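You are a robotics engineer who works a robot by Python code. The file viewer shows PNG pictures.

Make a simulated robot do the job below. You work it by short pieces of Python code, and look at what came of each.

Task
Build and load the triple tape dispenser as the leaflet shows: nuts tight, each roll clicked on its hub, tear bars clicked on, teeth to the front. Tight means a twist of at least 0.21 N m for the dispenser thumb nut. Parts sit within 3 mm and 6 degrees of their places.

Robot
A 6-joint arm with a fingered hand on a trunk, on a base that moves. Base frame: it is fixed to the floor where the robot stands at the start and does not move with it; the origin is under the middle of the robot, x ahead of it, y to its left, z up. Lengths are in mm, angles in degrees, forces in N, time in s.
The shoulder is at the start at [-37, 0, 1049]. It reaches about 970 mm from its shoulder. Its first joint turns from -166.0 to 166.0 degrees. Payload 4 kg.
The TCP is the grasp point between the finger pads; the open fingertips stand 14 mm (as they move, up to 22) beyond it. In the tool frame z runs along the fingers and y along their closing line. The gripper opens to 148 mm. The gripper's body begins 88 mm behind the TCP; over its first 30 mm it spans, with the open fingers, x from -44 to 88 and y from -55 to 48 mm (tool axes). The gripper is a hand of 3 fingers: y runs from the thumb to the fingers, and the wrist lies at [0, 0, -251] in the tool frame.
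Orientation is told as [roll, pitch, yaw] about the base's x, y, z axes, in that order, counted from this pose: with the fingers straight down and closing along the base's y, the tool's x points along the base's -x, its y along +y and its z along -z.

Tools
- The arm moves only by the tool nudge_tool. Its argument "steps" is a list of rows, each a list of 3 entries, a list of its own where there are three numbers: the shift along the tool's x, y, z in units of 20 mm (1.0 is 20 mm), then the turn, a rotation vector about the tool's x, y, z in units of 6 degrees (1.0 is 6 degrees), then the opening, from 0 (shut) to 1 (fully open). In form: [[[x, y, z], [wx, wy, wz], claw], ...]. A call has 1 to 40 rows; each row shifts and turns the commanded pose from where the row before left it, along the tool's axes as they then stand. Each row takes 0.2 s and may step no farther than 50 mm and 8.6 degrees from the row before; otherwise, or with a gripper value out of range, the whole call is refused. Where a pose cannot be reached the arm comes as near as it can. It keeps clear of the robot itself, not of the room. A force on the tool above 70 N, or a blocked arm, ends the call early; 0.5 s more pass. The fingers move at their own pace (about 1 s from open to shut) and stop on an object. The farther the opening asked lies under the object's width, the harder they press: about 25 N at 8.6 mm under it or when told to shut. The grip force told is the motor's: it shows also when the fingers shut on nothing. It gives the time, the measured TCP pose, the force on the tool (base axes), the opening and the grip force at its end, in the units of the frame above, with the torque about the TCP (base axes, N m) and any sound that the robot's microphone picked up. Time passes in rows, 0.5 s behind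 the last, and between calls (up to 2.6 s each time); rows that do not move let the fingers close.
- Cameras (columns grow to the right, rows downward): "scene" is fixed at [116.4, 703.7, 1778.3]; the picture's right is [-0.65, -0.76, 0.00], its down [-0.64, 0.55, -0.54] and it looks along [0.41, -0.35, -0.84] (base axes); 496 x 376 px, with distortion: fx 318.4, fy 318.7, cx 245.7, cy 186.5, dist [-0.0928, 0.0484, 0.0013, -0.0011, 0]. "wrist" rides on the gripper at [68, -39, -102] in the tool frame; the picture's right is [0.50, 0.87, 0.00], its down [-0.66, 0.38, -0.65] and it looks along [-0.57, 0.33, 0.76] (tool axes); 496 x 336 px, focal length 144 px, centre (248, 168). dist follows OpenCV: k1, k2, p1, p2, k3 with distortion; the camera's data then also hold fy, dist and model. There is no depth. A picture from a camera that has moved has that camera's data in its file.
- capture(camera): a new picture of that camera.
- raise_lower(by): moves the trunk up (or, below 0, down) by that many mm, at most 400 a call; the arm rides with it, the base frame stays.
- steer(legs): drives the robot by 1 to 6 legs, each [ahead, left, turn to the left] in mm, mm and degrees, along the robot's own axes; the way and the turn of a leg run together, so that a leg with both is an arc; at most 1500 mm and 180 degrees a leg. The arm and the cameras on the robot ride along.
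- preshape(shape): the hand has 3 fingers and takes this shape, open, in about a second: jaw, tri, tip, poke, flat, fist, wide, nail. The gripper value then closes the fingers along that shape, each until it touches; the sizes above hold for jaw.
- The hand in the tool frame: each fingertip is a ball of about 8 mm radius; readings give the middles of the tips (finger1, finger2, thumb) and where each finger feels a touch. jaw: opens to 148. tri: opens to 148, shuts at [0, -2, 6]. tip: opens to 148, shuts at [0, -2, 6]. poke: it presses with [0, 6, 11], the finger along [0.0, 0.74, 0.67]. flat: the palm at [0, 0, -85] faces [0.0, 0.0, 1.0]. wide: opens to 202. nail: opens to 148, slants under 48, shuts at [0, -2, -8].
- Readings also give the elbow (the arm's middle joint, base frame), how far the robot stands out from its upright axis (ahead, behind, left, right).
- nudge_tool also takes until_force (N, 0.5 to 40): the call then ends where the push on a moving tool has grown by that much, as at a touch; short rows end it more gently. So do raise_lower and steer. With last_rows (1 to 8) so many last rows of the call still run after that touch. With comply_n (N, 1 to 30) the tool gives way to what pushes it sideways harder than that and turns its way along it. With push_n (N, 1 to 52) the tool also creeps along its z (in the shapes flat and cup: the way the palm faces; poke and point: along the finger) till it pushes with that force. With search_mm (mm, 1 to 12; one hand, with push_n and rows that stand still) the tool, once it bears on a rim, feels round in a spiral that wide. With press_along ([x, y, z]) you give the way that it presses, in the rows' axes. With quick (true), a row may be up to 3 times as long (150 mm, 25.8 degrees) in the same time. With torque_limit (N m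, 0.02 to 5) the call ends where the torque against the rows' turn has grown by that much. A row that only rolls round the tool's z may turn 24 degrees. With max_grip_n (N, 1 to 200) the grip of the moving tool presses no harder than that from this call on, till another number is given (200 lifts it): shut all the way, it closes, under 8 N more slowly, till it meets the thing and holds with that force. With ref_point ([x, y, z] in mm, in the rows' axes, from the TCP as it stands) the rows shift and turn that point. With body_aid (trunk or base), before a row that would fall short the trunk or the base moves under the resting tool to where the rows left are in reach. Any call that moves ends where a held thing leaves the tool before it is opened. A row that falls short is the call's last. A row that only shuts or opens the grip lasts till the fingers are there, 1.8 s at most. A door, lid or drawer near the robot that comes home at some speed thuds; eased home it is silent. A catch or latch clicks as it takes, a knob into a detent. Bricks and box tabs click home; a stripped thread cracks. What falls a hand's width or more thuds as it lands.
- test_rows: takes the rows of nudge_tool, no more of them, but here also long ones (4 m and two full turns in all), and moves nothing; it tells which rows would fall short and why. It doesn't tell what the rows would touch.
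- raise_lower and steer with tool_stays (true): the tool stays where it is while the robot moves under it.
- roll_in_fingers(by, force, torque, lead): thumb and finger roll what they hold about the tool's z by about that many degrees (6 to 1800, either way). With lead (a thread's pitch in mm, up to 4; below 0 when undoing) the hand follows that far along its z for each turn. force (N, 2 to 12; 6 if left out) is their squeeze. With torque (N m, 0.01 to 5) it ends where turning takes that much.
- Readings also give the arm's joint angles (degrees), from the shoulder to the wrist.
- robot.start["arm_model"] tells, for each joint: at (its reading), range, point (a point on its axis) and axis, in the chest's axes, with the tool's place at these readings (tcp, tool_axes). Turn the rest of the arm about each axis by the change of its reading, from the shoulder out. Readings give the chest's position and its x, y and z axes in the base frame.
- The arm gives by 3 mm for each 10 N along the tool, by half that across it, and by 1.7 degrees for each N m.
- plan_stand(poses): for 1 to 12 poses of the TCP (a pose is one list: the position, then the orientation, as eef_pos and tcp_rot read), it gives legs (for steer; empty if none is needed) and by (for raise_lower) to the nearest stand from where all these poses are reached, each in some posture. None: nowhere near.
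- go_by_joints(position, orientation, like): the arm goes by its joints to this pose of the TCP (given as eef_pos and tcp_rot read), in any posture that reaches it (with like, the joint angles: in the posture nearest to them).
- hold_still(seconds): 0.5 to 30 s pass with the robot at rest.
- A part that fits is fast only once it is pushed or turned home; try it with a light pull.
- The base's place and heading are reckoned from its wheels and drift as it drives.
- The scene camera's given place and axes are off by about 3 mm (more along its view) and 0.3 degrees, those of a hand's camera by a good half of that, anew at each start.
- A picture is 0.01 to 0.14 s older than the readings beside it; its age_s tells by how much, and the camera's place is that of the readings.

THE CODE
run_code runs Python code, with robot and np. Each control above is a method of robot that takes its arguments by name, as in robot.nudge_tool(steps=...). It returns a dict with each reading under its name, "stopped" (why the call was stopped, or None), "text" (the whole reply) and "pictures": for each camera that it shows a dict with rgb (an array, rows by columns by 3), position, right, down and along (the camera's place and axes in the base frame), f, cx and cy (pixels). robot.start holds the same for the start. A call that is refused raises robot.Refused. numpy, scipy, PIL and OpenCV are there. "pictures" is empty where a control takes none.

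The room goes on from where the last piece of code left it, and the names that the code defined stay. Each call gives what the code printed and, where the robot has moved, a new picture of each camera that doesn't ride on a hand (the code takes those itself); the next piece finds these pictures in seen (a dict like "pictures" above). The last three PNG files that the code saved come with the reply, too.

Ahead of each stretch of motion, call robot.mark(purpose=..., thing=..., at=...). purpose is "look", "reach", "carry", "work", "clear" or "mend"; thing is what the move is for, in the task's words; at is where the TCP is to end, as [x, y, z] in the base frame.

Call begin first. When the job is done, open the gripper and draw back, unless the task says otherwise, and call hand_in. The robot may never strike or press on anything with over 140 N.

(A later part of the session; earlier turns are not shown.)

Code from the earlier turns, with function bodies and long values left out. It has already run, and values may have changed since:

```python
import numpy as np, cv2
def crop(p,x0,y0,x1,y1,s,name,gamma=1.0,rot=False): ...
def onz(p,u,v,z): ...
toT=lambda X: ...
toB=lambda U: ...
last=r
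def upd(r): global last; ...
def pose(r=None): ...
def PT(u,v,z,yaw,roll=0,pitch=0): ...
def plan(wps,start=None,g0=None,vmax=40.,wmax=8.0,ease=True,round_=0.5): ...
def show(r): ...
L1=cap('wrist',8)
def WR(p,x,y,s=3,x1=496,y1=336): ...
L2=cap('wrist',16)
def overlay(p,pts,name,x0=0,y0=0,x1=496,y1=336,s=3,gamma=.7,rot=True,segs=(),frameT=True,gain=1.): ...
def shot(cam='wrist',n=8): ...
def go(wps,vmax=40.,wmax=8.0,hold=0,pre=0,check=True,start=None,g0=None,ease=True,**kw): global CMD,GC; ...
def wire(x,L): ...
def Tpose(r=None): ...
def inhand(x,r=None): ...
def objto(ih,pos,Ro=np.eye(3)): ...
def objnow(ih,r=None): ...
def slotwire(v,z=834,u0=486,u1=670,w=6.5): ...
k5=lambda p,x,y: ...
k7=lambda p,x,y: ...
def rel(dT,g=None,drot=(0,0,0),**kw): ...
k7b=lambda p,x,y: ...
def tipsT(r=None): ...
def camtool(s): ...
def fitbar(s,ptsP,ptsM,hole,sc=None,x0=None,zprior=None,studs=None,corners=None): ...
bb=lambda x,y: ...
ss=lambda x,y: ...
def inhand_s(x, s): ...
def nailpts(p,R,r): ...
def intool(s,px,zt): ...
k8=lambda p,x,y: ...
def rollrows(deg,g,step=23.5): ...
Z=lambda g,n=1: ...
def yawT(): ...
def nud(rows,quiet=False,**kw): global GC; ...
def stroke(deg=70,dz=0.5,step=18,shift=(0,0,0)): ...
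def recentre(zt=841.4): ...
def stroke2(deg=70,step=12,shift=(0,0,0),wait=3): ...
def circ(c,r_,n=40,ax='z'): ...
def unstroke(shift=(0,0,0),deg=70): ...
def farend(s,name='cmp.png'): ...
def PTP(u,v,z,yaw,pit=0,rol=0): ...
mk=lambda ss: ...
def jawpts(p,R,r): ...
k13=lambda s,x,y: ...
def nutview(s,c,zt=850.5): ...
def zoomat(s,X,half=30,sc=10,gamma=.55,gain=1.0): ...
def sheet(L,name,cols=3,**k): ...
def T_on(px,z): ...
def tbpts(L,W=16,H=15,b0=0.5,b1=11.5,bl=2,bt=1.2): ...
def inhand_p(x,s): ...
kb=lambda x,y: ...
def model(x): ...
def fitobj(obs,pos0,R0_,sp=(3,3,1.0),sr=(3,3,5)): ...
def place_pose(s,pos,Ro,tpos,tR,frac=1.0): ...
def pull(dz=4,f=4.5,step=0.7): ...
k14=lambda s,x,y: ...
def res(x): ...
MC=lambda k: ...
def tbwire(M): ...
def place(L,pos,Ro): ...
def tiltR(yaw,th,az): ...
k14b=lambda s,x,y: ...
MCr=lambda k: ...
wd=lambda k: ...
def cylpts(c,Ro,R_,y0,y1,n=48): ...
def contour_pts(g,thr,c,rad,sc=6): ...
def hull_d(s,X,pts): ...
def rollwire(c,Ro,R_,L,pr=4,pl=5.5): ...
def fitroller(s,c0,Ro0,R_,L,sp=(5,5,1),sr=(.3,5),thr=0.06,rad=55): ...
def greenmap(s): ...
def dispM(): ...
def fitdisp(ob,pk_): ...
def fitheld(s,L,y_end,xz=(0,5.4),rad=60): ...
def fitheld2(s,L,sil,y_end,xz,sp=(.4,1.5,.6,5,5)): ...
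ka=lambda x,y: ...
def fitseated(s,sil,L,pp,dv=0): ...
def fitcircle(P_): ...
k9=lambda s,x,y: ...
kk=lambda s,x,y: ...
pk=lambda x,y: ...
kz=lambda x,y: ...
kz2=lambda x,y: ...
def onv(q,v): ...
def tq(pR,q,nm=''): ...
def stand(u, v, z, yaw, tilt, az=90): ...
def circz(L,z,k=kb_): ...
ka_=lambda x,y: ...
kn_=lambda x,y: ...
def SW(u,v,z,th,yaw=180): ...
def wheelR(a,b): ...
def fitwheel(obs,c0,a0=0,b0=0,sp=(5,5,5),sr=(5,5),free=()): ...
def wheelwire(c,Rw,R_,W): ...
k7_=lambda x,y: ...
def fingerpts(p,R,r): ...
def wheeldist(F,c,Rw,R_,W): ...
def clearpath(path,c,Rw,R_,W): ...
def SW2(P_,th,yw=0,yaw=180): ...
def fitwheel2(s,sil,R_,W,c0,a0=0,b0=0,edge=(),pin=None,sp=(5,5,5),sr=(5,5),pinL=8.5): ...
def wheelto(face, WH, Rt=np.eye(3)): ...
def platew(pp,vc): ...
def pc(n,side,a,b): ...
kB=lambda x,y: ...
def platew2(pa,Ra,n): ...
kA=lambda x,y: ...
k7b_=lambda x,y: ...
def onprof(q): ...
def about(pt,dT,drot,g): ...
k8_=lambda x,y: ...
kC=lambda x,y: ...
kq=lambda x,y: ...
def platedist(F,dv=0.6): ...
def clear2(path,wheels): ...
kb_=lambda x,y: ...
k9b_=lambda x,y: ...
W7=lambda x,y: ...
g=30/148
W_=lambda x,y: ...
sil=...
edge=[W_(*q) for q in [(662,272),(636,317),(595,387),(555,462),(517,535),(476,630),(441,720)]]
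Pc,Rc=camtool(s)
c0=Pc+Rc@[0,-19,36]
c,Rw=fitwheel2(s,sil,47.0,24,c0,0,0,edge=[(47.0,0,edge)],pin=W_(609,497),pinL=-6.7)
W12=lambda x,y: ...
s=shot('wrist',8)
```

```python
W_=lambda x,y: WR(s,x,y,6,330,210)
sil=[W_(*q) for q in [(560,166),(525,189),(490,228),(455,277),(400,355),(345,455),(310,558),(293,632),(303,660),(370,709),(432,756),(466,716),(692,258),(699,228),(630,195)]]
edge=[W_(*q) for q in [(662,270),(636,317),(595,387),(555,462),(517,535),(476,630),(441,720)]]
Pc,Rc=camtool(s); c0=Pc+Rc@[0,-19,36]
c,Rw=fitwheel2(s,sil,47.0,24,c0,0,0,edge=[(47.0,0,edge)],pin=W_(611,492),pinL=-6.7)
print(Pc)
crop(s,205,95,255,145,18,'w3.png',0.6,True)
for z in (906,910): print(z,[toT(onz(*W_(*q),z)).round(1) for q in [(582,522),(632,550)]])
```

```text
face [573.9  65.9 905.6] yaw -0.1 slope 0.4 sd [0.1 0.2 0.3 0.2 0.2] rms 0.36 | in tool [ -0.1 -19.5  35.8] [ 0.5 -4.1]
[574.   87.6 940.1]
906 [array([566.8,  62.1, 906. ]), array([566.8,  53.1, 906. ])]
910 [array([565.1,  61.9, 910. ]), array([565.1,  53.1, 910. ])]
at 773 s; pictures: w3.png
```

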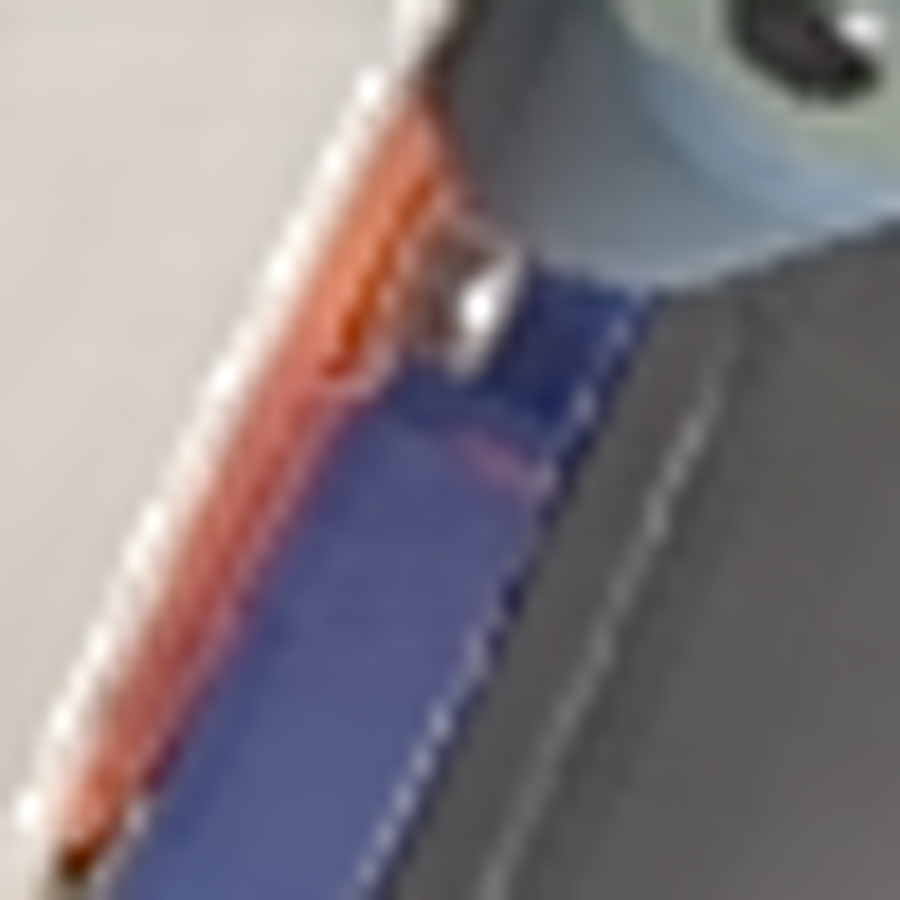

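```python
robot.mark(purpose='clear',thing='last white roll on its hub',at=toB([573,86,1010]).tolist())
p,R=pose(); d_=(R.T@toB([0,-1.25,0.3])/20).tolist()
rows=[[d_,[0,0,0],40/148],[d_,[0,0,0],45/148],[[0,0,0],[0,0,0],45/148]]
r=upd(robot.nudge_tool(steps=rows)); GC=45/148; show(r)
s=shot('wrist',8); crop(s,0,0,496,336,2,'w.png',0.7,True)
crop(s,170,40,330,210,6,'w3.png',0.6,True)
```

```text
t 774.1 T: [575.   86.8 938.7] rpyT [-3.7  0.1 -0.6] F [ 0.4  0.5 -0.2] M [0.0, 0.02, 0.02] w 44.7 ff 0.1 q [22.1, 11.5, 0.0, 112.7, 0.4, 45.2, -113.9]
    fingertips: [[19.9, 14.4, 2.5], [-20.0, 14.3, 3.2], [-0.8, -30.3, 5.2]]
    joints allow a turn about the tool's z of: [280.0, -50.0]
    stops so far: 1
at 774 s; pictures: scene, w.png, w3.png
```

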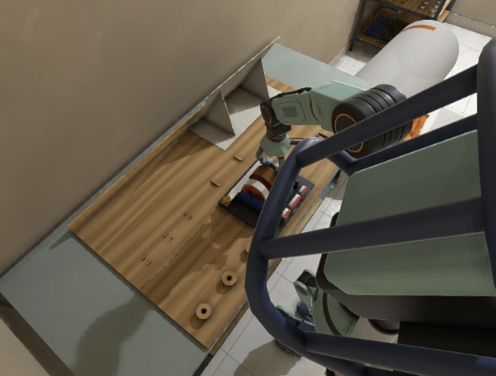

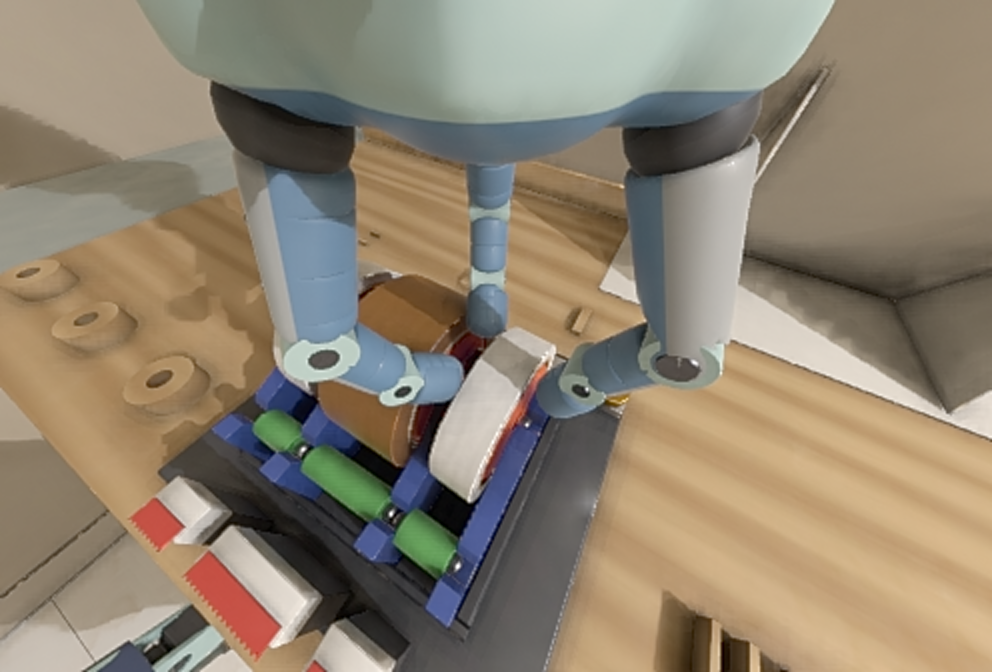

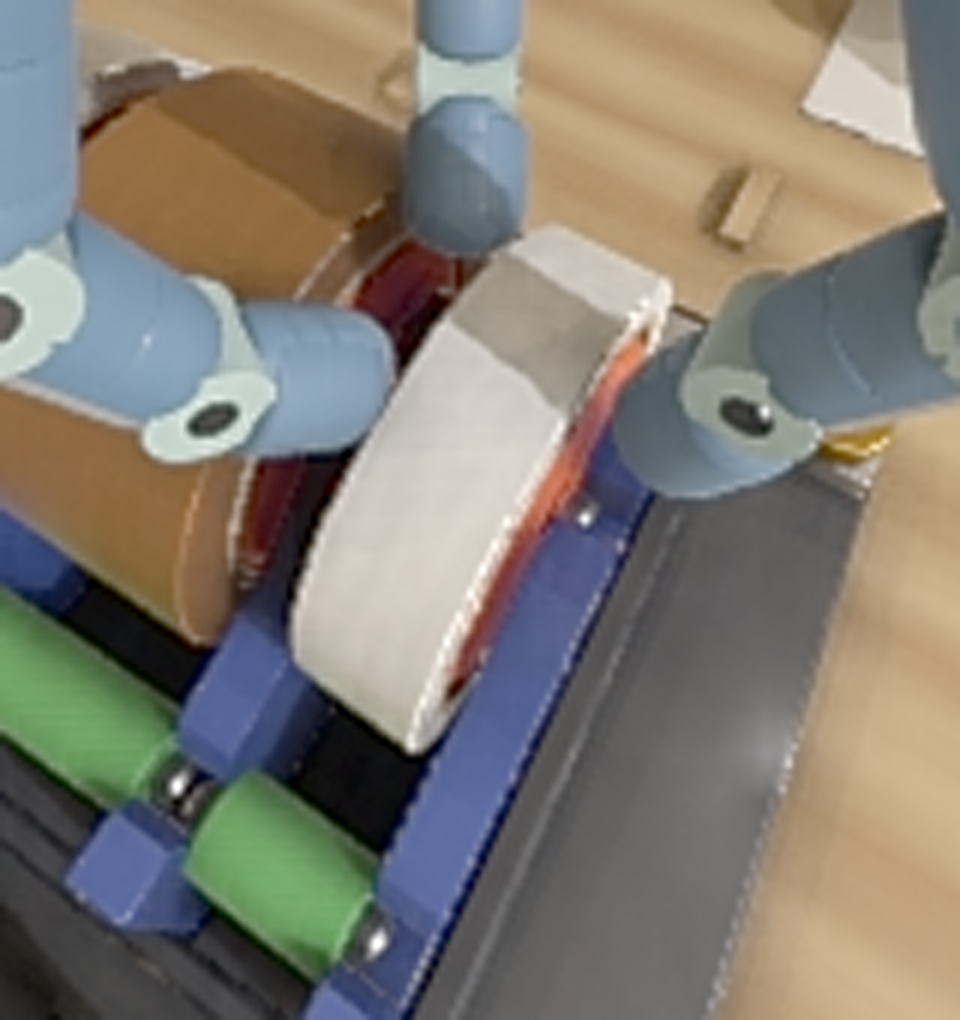

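```python
W_=lambda x,y: WR(s,x,y,6,330,210)
sil=[W_(*q) for q in [(552,224),(520,240),(480,278),(445,325),(400,388),(345,478),(308,565),(290,630),(300,664),(355,710),(415,753),(445,720),(662,318),(671,284),(615,250)]]
edge=[W_(*q) for q in [(640,305),(610,345),(565,420),(515,518),(470,600),(435,675),(415,730)]]
Pc,Rc=camtool(s)
c,Rw=fitwheel2(s,sil,47.0,24,[574,66,889],0,0,edge=[(47.0,0,edge)],pin=W_(587,515),pinL=-6.7)
overlay(s,[],'w2.png',170,40,330,210,6,.6,segs=wheelwire(c,Rw,47.0,24))
print(tipsT(),Pc)
```

```text
face [575.1  67.3 889. ] yaw -1.8 slope 0.6 sd [0.2 0.2 0.4 0.2 0.2] rms 0.4 | in tool [ -1.1 -15.4  52.7] [-1.  -4.3]
[[555.3 101.2 935.3]
 [595.2 100.7 934.5]
 [575.5  56.2 935.5]] [574.3  86.1 940.6]
at 774 s; pictures: w2.png
```

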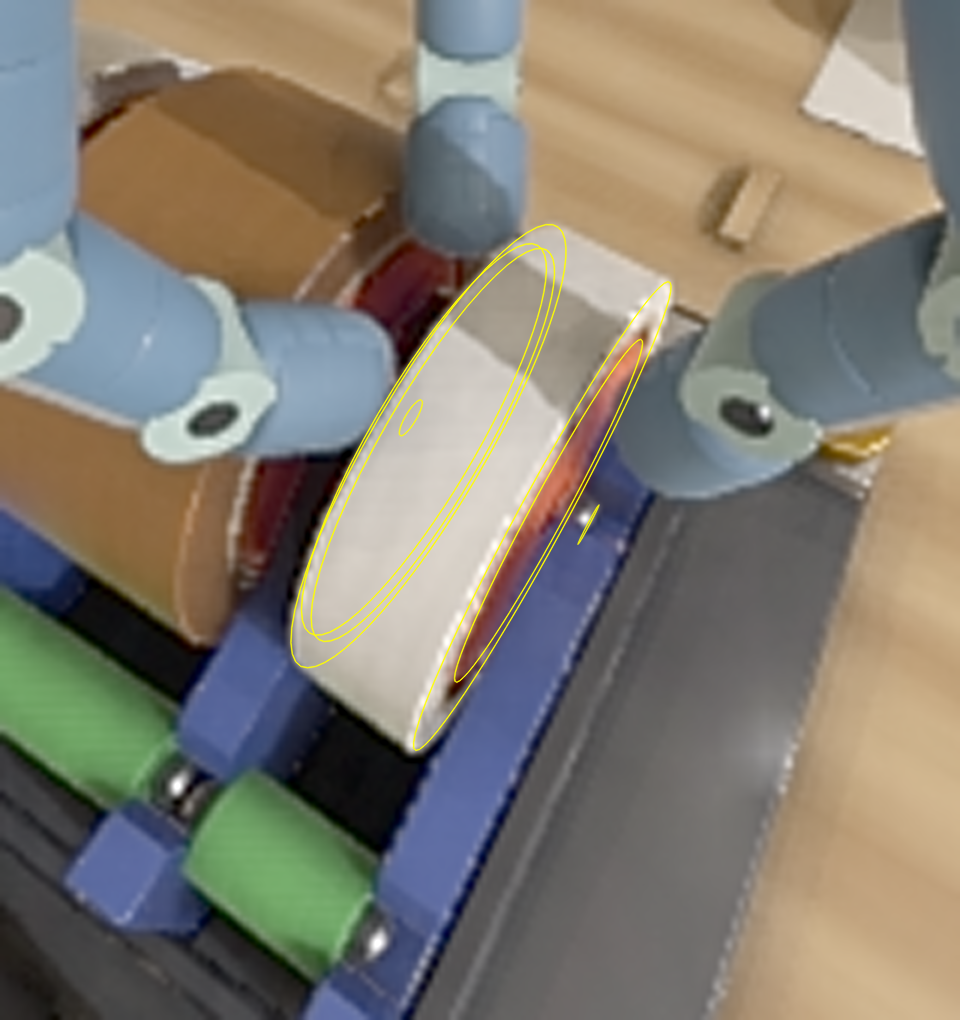

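```python
robot.mark(purpose='clear',thing='tape dispenser',at=toB([560,145,990]).tolist())
wps=[rel([0,-1,18],45/148),PT(570,100,980,0)+(70/148,),PT(560,145,990,0)+(1.0,)]
path=plan(wps,g0=GC,vmax=12,wmax=4)
clear2(path,[([574,108.5,889],51.7,48),([575,67.3,889],47,24),([575,176,889],47,24)])
r=go(wps,vmax=12,wmax=4)
s=shot('wrist',10); sF1=s; crop(s,0,0,496,336,2,'w.png',0.7,True)
crop(s,170,30,340,190,6,'w3.png',0.6,True)
```

```text
[575.  86. 945.] 45 [-1.3, 3.5, 64.0] [21.8 19.8 57.3 96.5]
[575.  86. 957.] 45 [6.5, 11.2, 67.7] [ 33.2  30.9  63.1 100.6]
[574.  89. 968.] 55 [17.5, 21.3, 66.4] [ 44.   43.   66.1 100.3]
[571.  97. 978.] 66 [27.5, 28.6, 62.3] [52.7 54.  67.1 97. ]
[569. 105. 982.] 82 [33.7, 32.7, 57.1] [56.9 62.4 66.1 91.3]
[566. 115. 986.] 101 [39.3, 36.2, 52.6] [60.4 70.9 66.1 85.1]
[564. 126. 988.] 120 [44.3, 38.6, 50.6] [63.  72.4 68.5 79.7]
[561. 139. 990.] 139 [51.9, 39.7, 52.4] [64.3 72.1 72.1 76. ]
[560. 145. 990.] 148 [54.0, 39.9, 53.8] [64.5 71.4 74.2 75. ]
rows 9 ik err 0.0 qmin [  17.8    3.   110.6    0.5   46.1 -117.9] qmax [  23.2   11.1  114.8    4.8   53.1 -112.5]
t 776.4 T: [557.7 145.3 990.7] rpyT [-0.1 -0.1 -0.1] F [-0.3 -0.   0.2] M [0.0, 0.02, -0.02] w 142.0 ff 0.3 q [17.8, 2.7, 0.0, 115.1, 3.7, 52.6, -112.3]
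    fingertips: [[71.0, 41.6, 5.8], [-71.1, 41.3, 6.2], [-0.2, -79.8, 6.3]]
    joints allow a turn about the tool's z of: [280.0, -60.0]
    stops so far: 1
at 776 s; pictures: scene, w.png, w3.png
```

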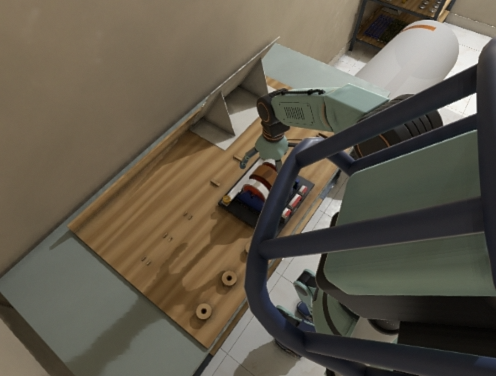

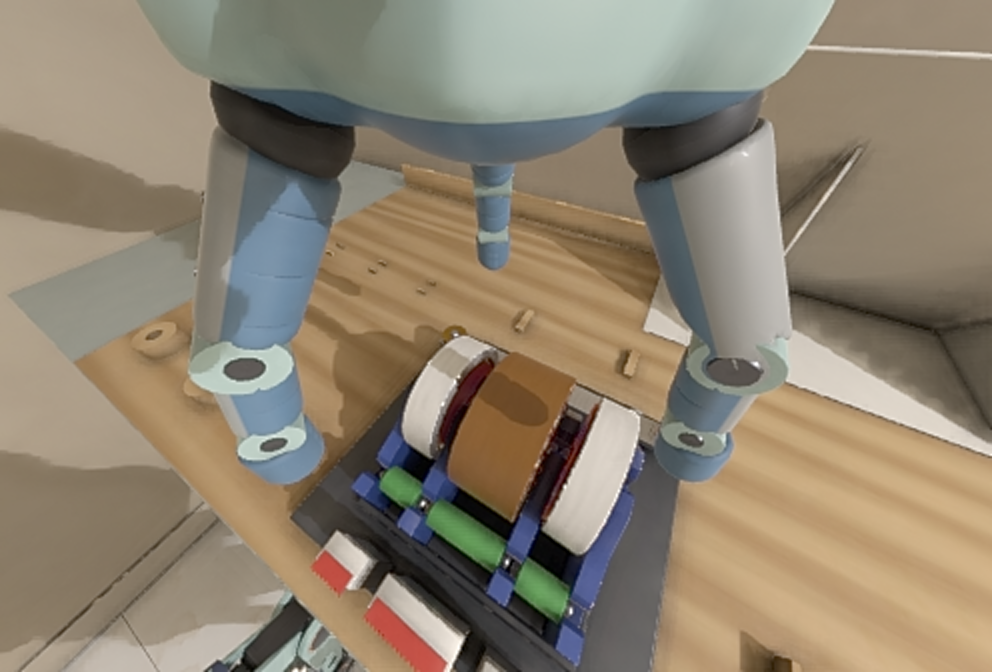

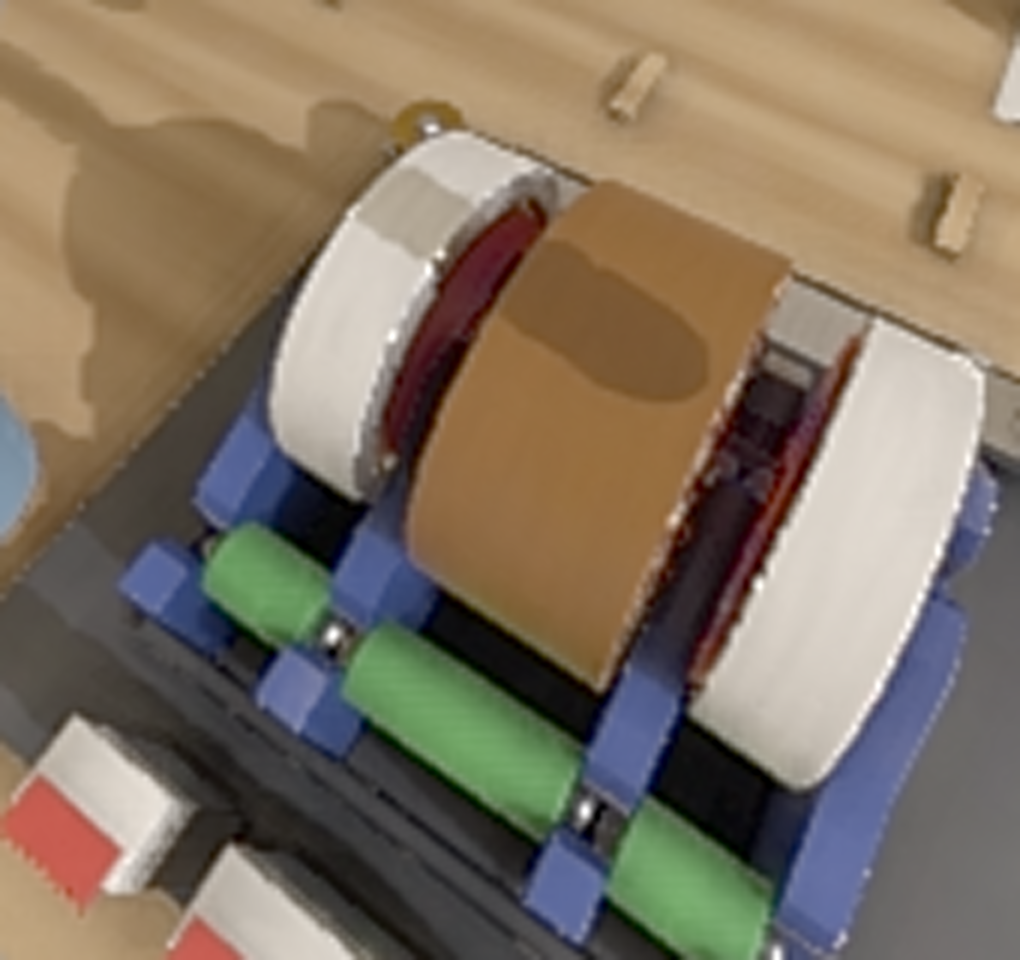

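```python
crop(s,220,100,300,175,12,'a.png',0.6,True)
crop(s,170,50,240,145,10,'b.png',0.6,True)
W_=lambda x,y: WR(s,x,y,6,340,190)
print('right white')
sil=[W_(*q) for q in [(877,319),(920,338),(972,360),(984,400),(975,470),(945,560),(895,660),(845,750),(815,785),(795,789),(740,755),(692,715)]]
edge=[W_(*q) for q in [(868,335),(840,400),(805,485),(765,570),(730,645),(703,695)]]
cR,RwR=fitwheel2(s,sil,47.0,24,[575,67.3,889],-1,0,edge=[(47.0,24,edge)])
print('brown')
sil=[W_(*q) for q in [(608,179),(575,200),(520,265),(470,350),(430,440),(408,520),(415,560),(500,625),(600,690),(792,264),(700,220)]]
edge=[W_(*q) for q in [(778,300),(748,370),(715,445),(675,530),(640,600),(612,665)]]
cB,RwB=fitwheel2(s,sil,51.7,48,[575,108.5,889],0,0,edge=[(51.7,0,edge)])
print('left white')
sil=[W_(*q) for q in [(460,130),(420,142),(370,190),(320,255),(285,335),(269,405),(280,445),(320,478),(358,500),(510,152),(550,172)]]
edge=[W_(*q) for q in [(525,172),(490,195),(440,258),(400,325),(372,395),(355,465)]]
cL,RwL=fitwheel2(s,sil,46.8,24,[575,175,889],0,0,edge=[(46.8,0,edge)])
segs=wheelwire(cR,RwR,47,24)[:3]+wheelwire(cB,RwB,51.7,48)[:3]+wheelwire(cL,RwL,46.8,24)[:3]
overlay(s,[],'w2.png',170,30,340,190,6,.6,segs=segs)
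print(toT(s['position']))
```

```text
right white
face [574.   66.9 890.5] yaw -1.8 slope 0.6 sd [0.2 0.4 0.6 0.3 0.6] rms 0.31 | in tool [-15.9 -76.7 101.7] [-1.8 -0.7]
brown
face [574.2 109.2 889.2] yaw -0.1 slope 1.4 sd [0.3 0.4 0.6 0.4 0.4] rms 0.28 | in tool [-16.  -34.4 103. ] [ 0.  -1.5]
left white
face [573.9 174.4 890.6] yaw 0.6 slope 0.4 sd [0.3 0.8 0.8 0.4 0.8] rms 0.16 | in tool [-15.7  30.9 101.4] [ 0.7 -0.6]
[ 491.4  103.7 1093.8]
at 776 s; pictures: a.png, b.png, w2.png
```

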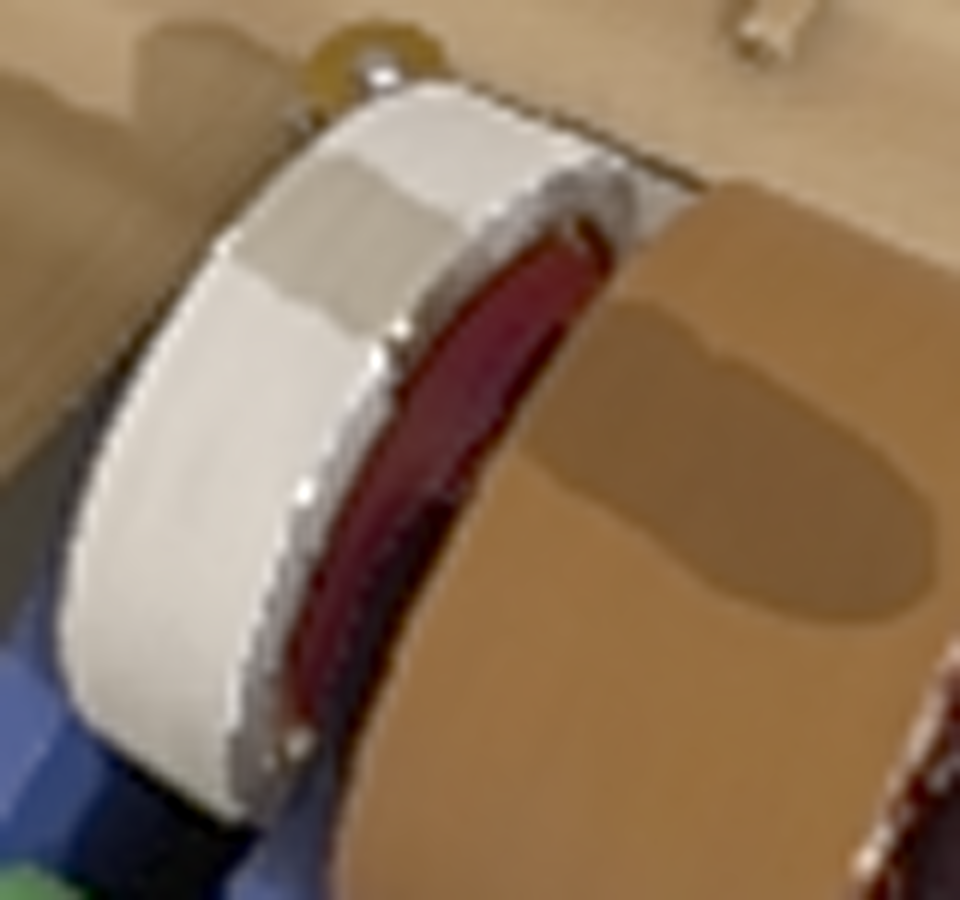

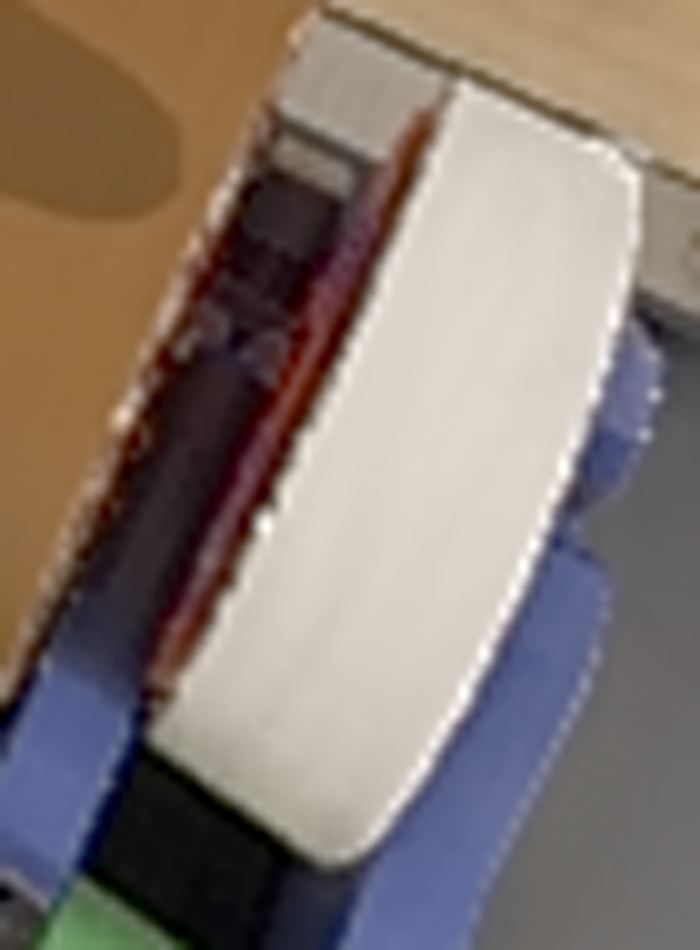

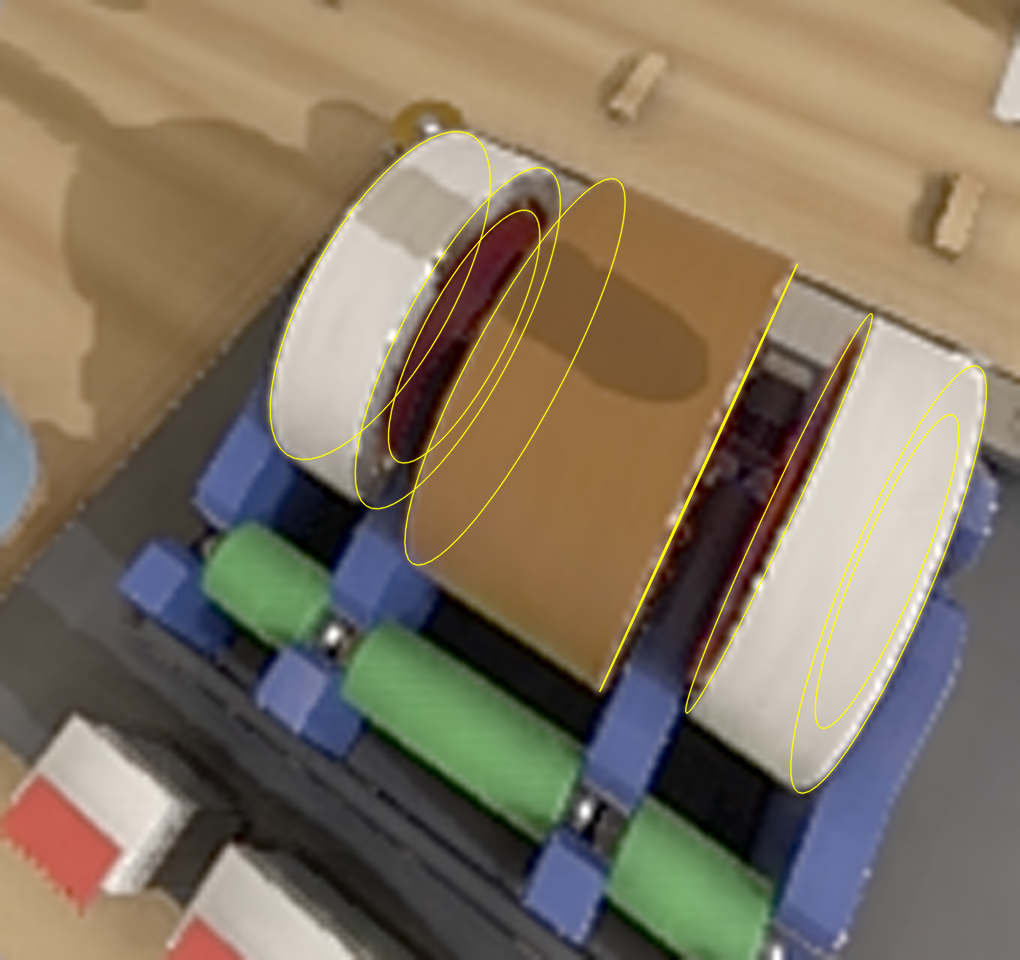

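```python
import os,glob
print(os.getcwd(), sorted(glob.glob('*.png')))
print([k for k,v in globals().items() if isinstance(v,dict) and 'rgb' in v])
print(robot.start['text'][:3000])
```

```text
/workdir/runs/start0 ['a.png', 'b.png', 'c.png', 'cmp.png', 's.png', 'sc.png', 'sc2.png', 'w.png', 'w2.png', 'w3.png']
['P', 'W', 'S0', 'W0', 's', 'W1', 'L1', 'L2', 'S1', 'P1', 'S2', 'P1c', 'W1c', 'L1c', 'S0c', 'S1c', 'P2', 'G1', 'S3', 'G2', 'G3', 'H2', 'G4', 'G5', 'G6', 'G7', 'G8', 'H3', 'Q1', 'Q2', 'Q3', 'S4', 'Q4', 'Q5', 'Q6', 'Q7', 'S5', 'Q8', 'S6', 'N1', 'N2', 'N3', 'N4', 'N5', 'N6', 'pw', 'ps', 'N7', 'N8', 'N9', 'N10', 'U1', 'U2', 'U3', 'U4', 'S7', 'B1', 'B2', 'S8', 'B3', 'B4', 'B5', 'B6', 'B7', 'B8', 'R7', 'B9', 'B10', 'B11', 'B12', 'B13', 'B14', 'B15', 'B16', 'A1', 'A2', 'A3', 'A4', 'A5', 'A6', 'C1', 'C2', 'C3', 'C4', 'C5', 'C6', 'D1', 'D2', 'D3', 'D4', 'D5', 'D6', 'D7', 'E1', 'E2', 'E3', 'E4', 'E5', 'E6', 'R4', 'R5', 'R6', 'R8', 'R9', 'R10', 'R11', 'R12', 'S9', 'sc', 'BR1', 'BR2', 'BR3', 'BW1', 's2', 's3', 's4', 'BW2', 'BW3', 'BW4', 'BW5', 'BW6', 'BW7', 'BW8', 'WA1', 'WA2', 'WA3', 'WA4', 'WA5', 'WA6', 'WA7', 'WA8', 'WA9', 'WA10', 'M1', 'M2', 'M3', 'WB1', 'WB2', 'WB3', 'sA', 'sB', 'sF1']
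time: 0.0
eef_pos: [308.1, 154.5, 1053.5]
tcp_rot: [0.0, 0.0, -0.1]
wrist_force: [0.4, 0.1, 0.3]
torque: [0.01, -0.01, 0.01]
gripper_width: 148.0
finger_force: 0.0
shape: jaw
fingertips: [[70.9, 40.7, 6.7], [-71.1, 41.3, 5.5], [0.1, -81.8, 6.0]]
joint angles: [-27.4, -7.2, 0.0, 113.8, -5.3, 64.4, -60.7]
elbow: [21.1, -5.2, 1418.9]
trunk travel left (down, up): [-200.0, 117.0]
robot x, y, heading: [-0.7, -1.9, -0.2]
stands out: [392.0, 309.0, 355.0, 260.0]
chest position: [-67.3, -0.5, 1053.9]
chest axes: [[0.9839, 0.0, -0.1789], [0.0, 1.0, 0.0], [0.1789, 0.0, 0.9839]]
at 776 s; pictures: none, as the robot has not moved
```

```python
crop(L1,0,0,496,336,2,'a.png',0.9,True)
crop(L2,0,0,496,336,2,'b.png',0.9,True)
```

```text
at 776 s; pictures: a.png, b.png
```

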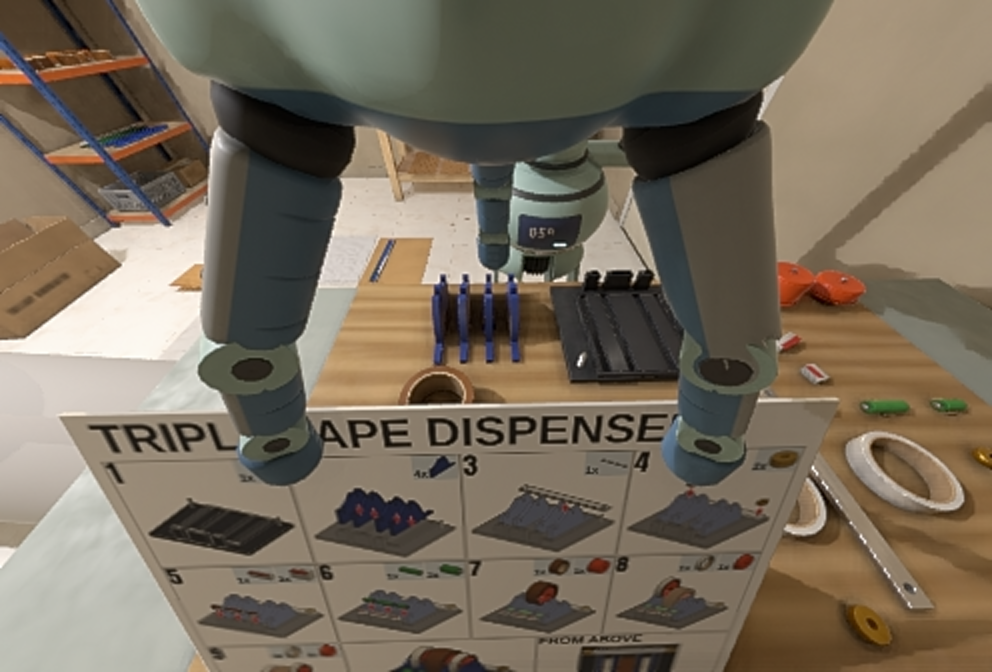

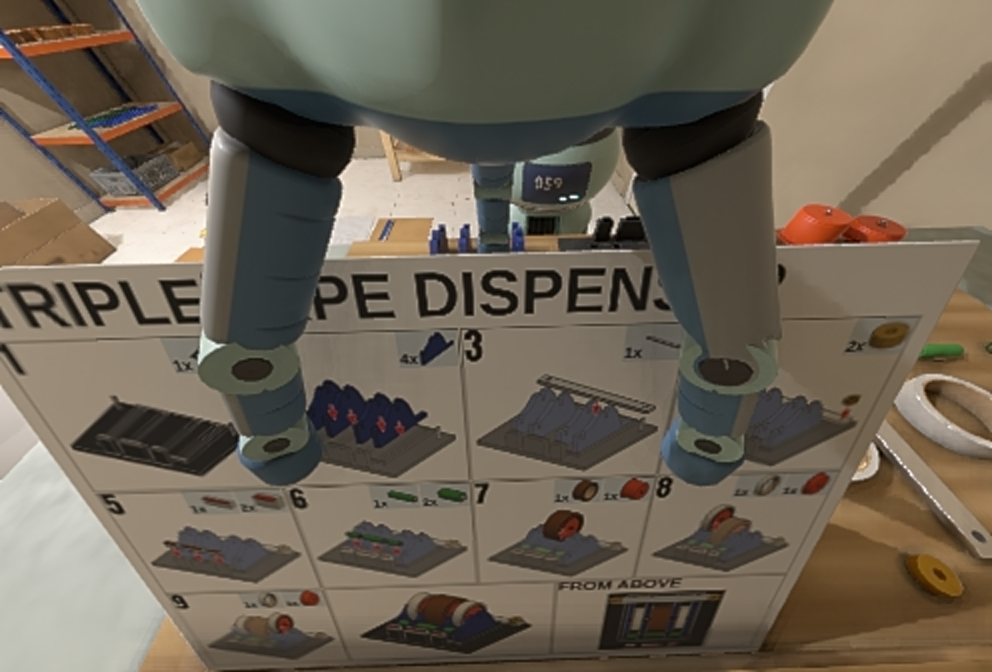

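```python
crop(L2,120,0,340,52,5,'a.png',0.8,True)
crop(L2,90,40,270,100,6,'b.png',0.8,True)
```

```text
at 776 s; pictures: a.png, b.png
```

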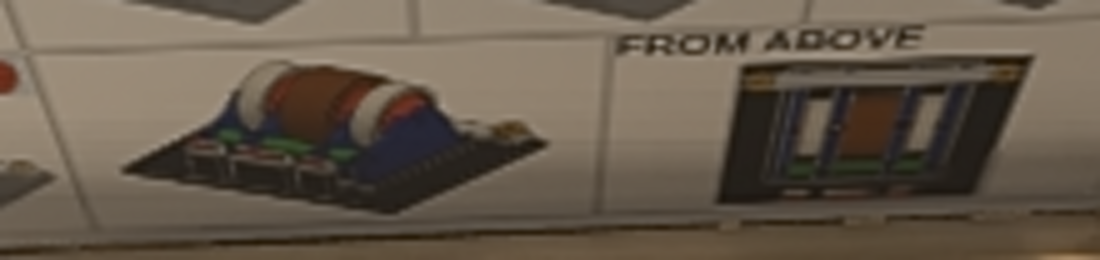

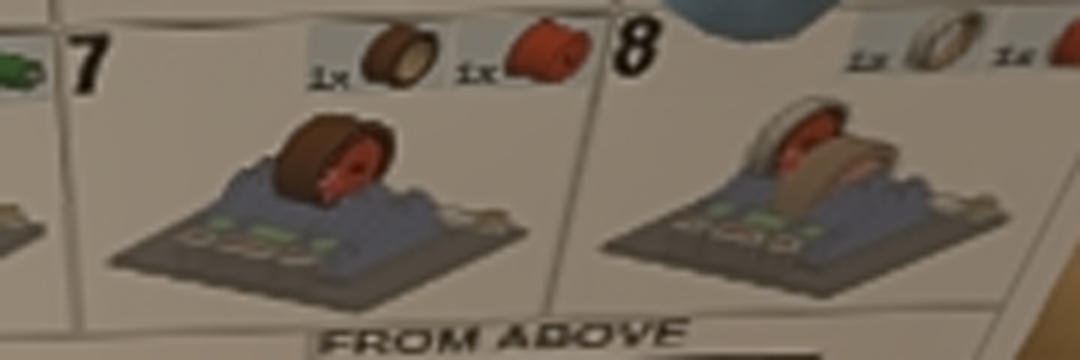

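```python
robot.mark(purpose='clear',thing='tape dispenser',at=toB([430,230,1080]).tolist())
r=go([PT(525,190,1005,-28)+(1.0,)],vmax=20,wmax=6)
s=shot('wrist',12); sF2=s; crop(s,0,0,496,336,2,'w.png',0.7,True)
crop(s,150,30,310,200,6,'w3.png',0.6,True)
```

```text
rows 6 ik err 0.0 qmin [  12.7   -4.7  116.     2.7   52.6 -108.7] qmax [ 17.4   1.8 121.8   3.6  53.2 -78.8]
t 777.9 T: [ 525.7  188.6 1005.1] rpyT [  0.1   0.  -27.9] F [ 0.5 -0.6 -0.3] M [-0.02, -0.03, 0.0] w 147.3 ff 0.1 q [12.9, -4.3, 0.0, 121.4, 2.9, 53.3, -79.1]
    fingertips: [[71.0, 41.6, 5.8], [-71.1, 41.3, 6.2], [-0.5, -81.9, 5.7]]
    joints allow a turn about the tool's z of: [250.0, -90.0]
    stops so far: 1
at 778 s; pictures: scene, w.png, w3.png
```

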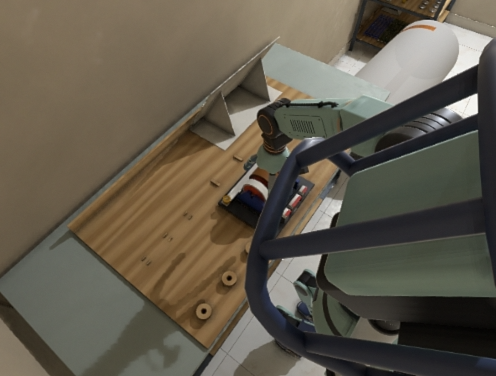

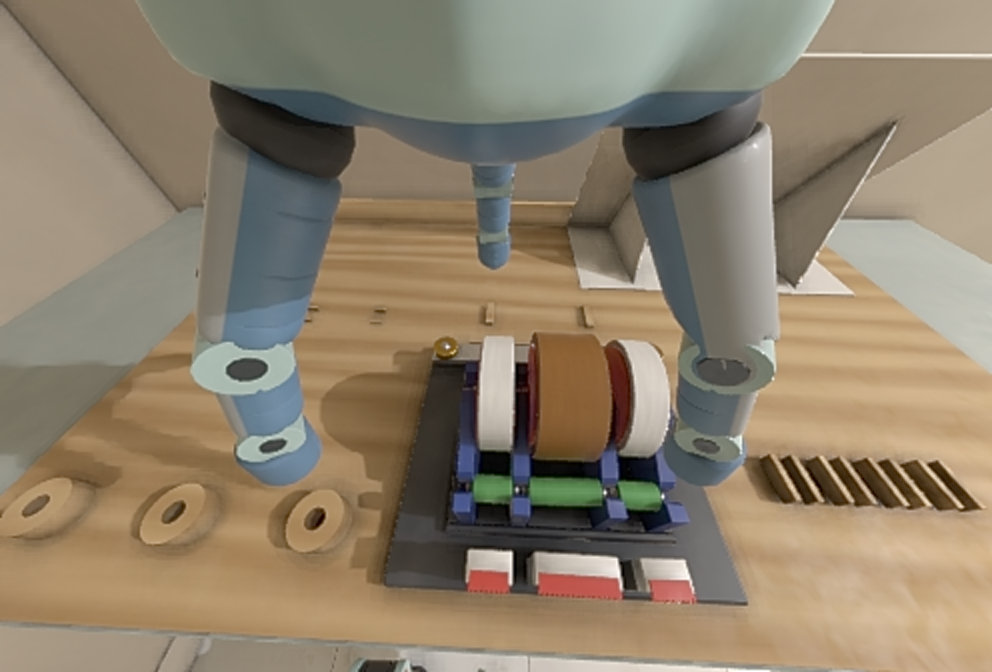

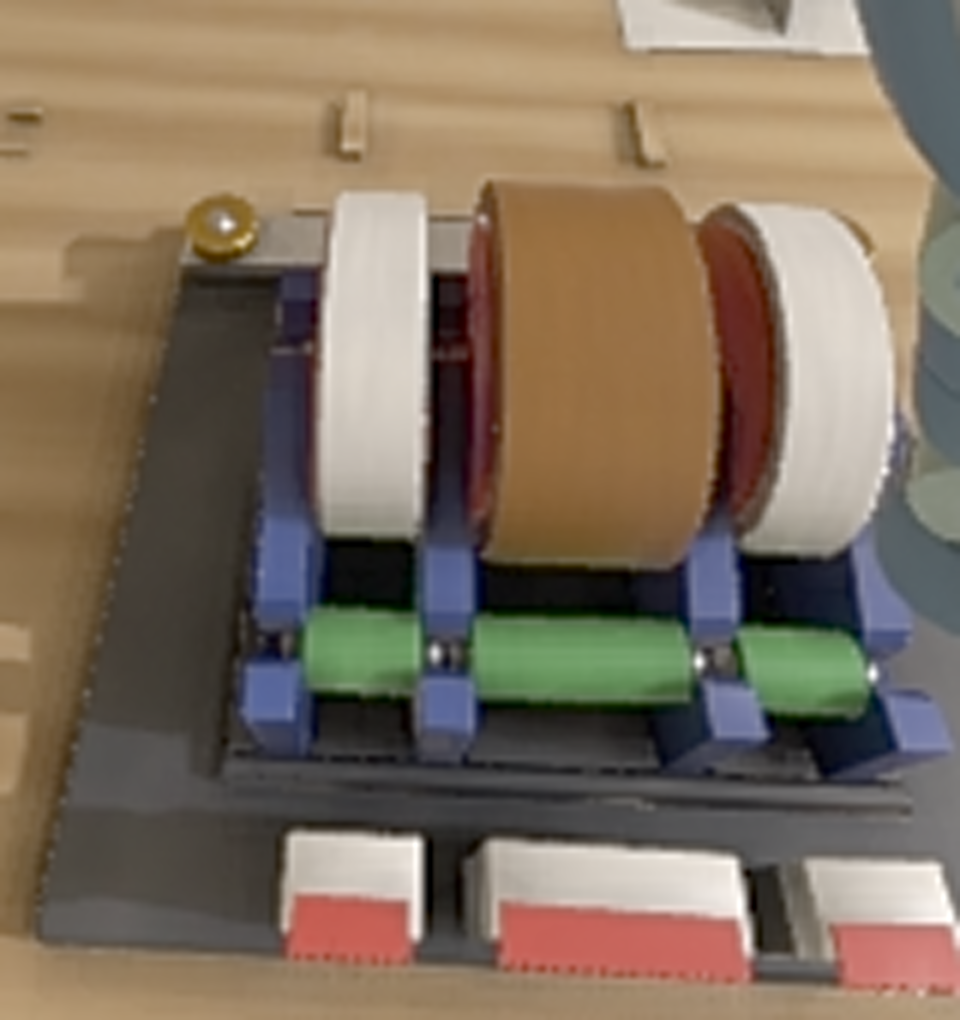

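```python
crop(s,205,100,270,175,14,'a.png',0.55,True)
W_=lambda x,y: WR(s,x,y,6,310,200)
sil=[W_(*q) for q in [(338,196),(380,192),(424,197),(430,300),(430,400),(424,500),(412,538),(370,538),(326,534),(318,450),(320,340),(327,250)]]
cL,RwL=fitwheel2(s,sil,46.8,24,[574,174.4,890],0.6,0.4,sp=(2,2,1),sr=(1,1))
sil=[W_(*q) for q in [(492,183),(580,186),(660,188),(690,235),(712,320),(720,410),(708,500),(685,562),(590,568),(490,562)]]
edge=[W_(*q) for q in [(497,220),(503,320),(502,420),(494,520)]]
cB,RwB=fitwheel2(s,sil,51.7,48,[574,109.2,889.5],0,0.5,edge=[(51.7,48,edge)],sp=(2,2,1),sr=(1,1))
segs=[]
for c_,R_,W in ((cL,RwL,24),(cB,RwB,48)):
    segs.append(circ([0,W+2,0],42,181,'v')@R_.T+c_)
overlay(s,[],'b.png',205,100,270,175,14,.55,segs=segs)
```

```text
face [572.8 175.1 891.3] yaw 0.5 slope -0.2 sd [0.4 0.4 0.7 0.4 0.5] rms 0.31 | in tool [-48.   10.  114.3] [27.3  0.3]
face [573.5 110.3 888.8] yaw 0.2 slope 0.2 sd [0.4 0.6 0.5 0.4 0.6] rms 0.19 | in tool [-78.9 -47.  116.7] [27.  -0.1]
at 778 s; pictures: a.png, b.png
```

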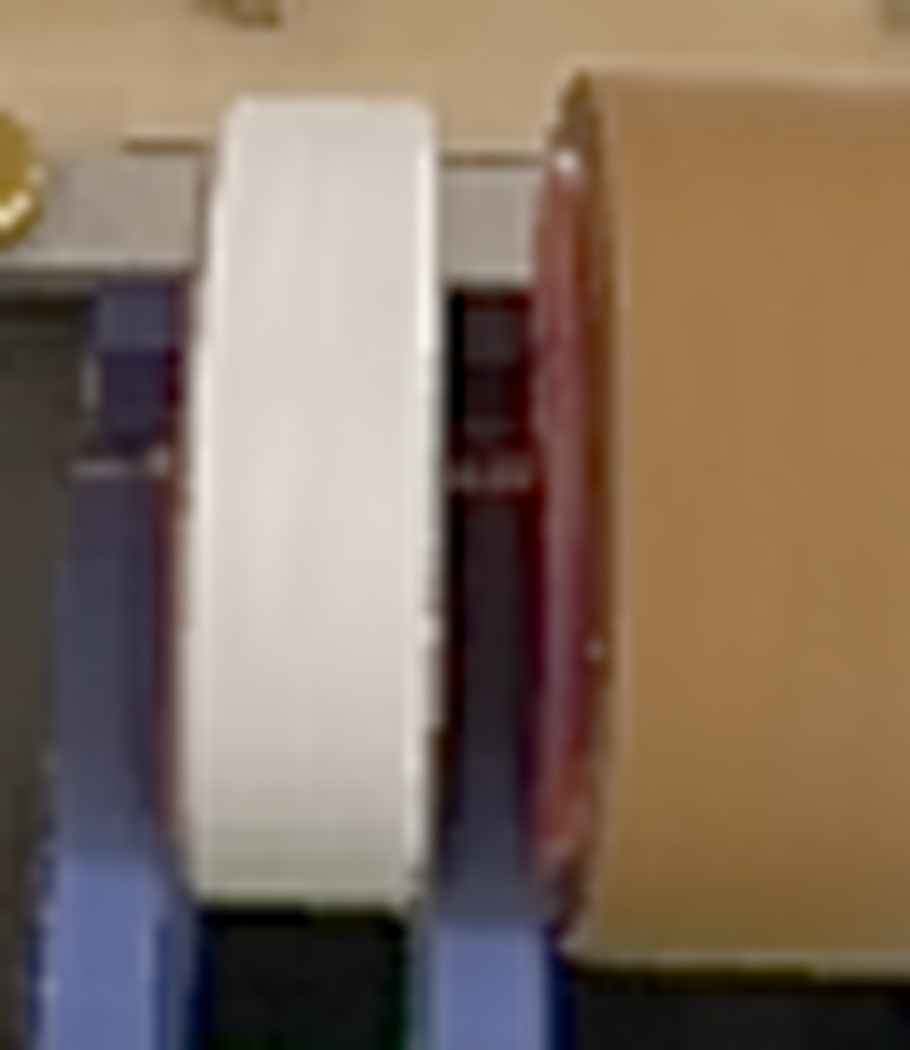

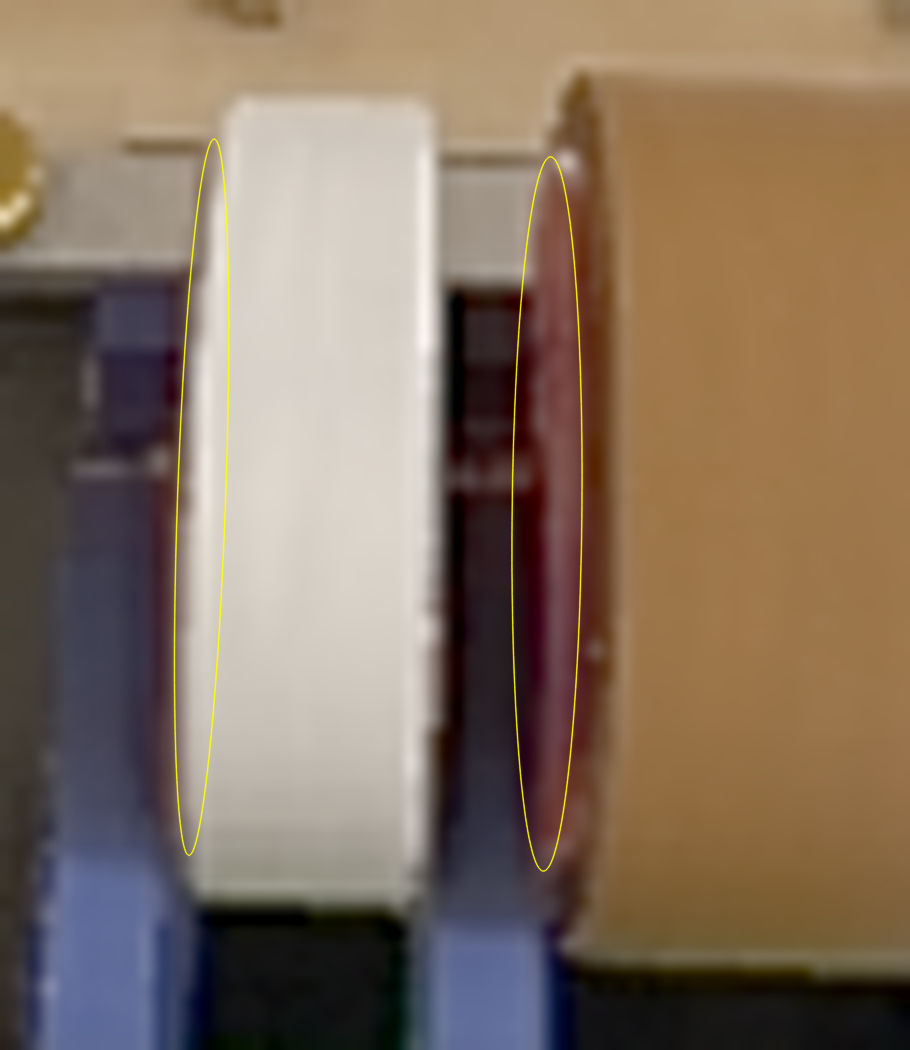

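```python
crop(s,140,28,275,70,8,'a.png',0.8,True)
for z in (870,880):
    for nm,L in (('left',[(289,832),(424,836)]),('wide',[(486,841),(737,855)]),('right',[(803,858),(942,864)])):
        X=np.array([toT(onz(*W_(*q),z)) for q in L]); print(z,nm,X.round(1).tolist(),'mid v',X[:,1].mean().round(1),'w',round(X[0,1]-X[1,1],1))
r=go([PT(425,235,1075,-28)+(1.0,)],vmax=30,wmax=6)
s=shot('wrist',12); sF3=s; crop(s,0,0,496,336,2,'w.png',0.7,True)
sc=shot('scene',10); crop(sc,60,60,360,360,3,'sc.png',0.8)
```

```text
870 left [[466.0, 202.7, 870.0], [466.5, 172.9, 870.0]] mid v 187.8 w 29.8
870 wide [[466.2, 159.3, 870.0], [466.1, 104.9, 870.0]] mid v 132.1 w 54.4
870 right [[466.2, 90.7, 870.0], [466.4, 61.0, 870.0]] mid v 75.9 w 29.7
880 left [[465.2, 201.9, 880.0], [465.8, 173.4, 880.0]] mid v 187.6 w 28.5
880 wide [[465.5, 160.3, 880.0], [465.3, 108.2, 880.0]] mid v 134.3 w 52.1
880 right [[465.4, 94.6, 880.0], [465.7, 66.2, 880.0]] mid v 80.4 w 28.5
rows 6 ik err 0.0 qmin [  8.8 -26.  123.    1.7  54.2 -78.8] qmax [ 12.7  -6.9 130.5   2.8  65.7 -74. ]
t 779.5 T: [ 424.3  235.9 1076.2] rpyT [  0.1  -0.1 -27.8] F [0.3 0.  0.1] M [0.02, 0.04, -0.02] w 147.3 ff 0.2 q [8.5, -26.1, 0.0, 130.4, 1.7, 65.8, -74.0]
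    fingertips: [[71.0, 41.6, 5.8], [-71.1, 41.3, 6.2], [-0.5, -81.9, 5.7]]
    joints allow a turn about the tool's z of: [240.0, -90.0]
    stops so far: 1
at 779 s; pictures: scene, a.png, w.png, sc.png
```

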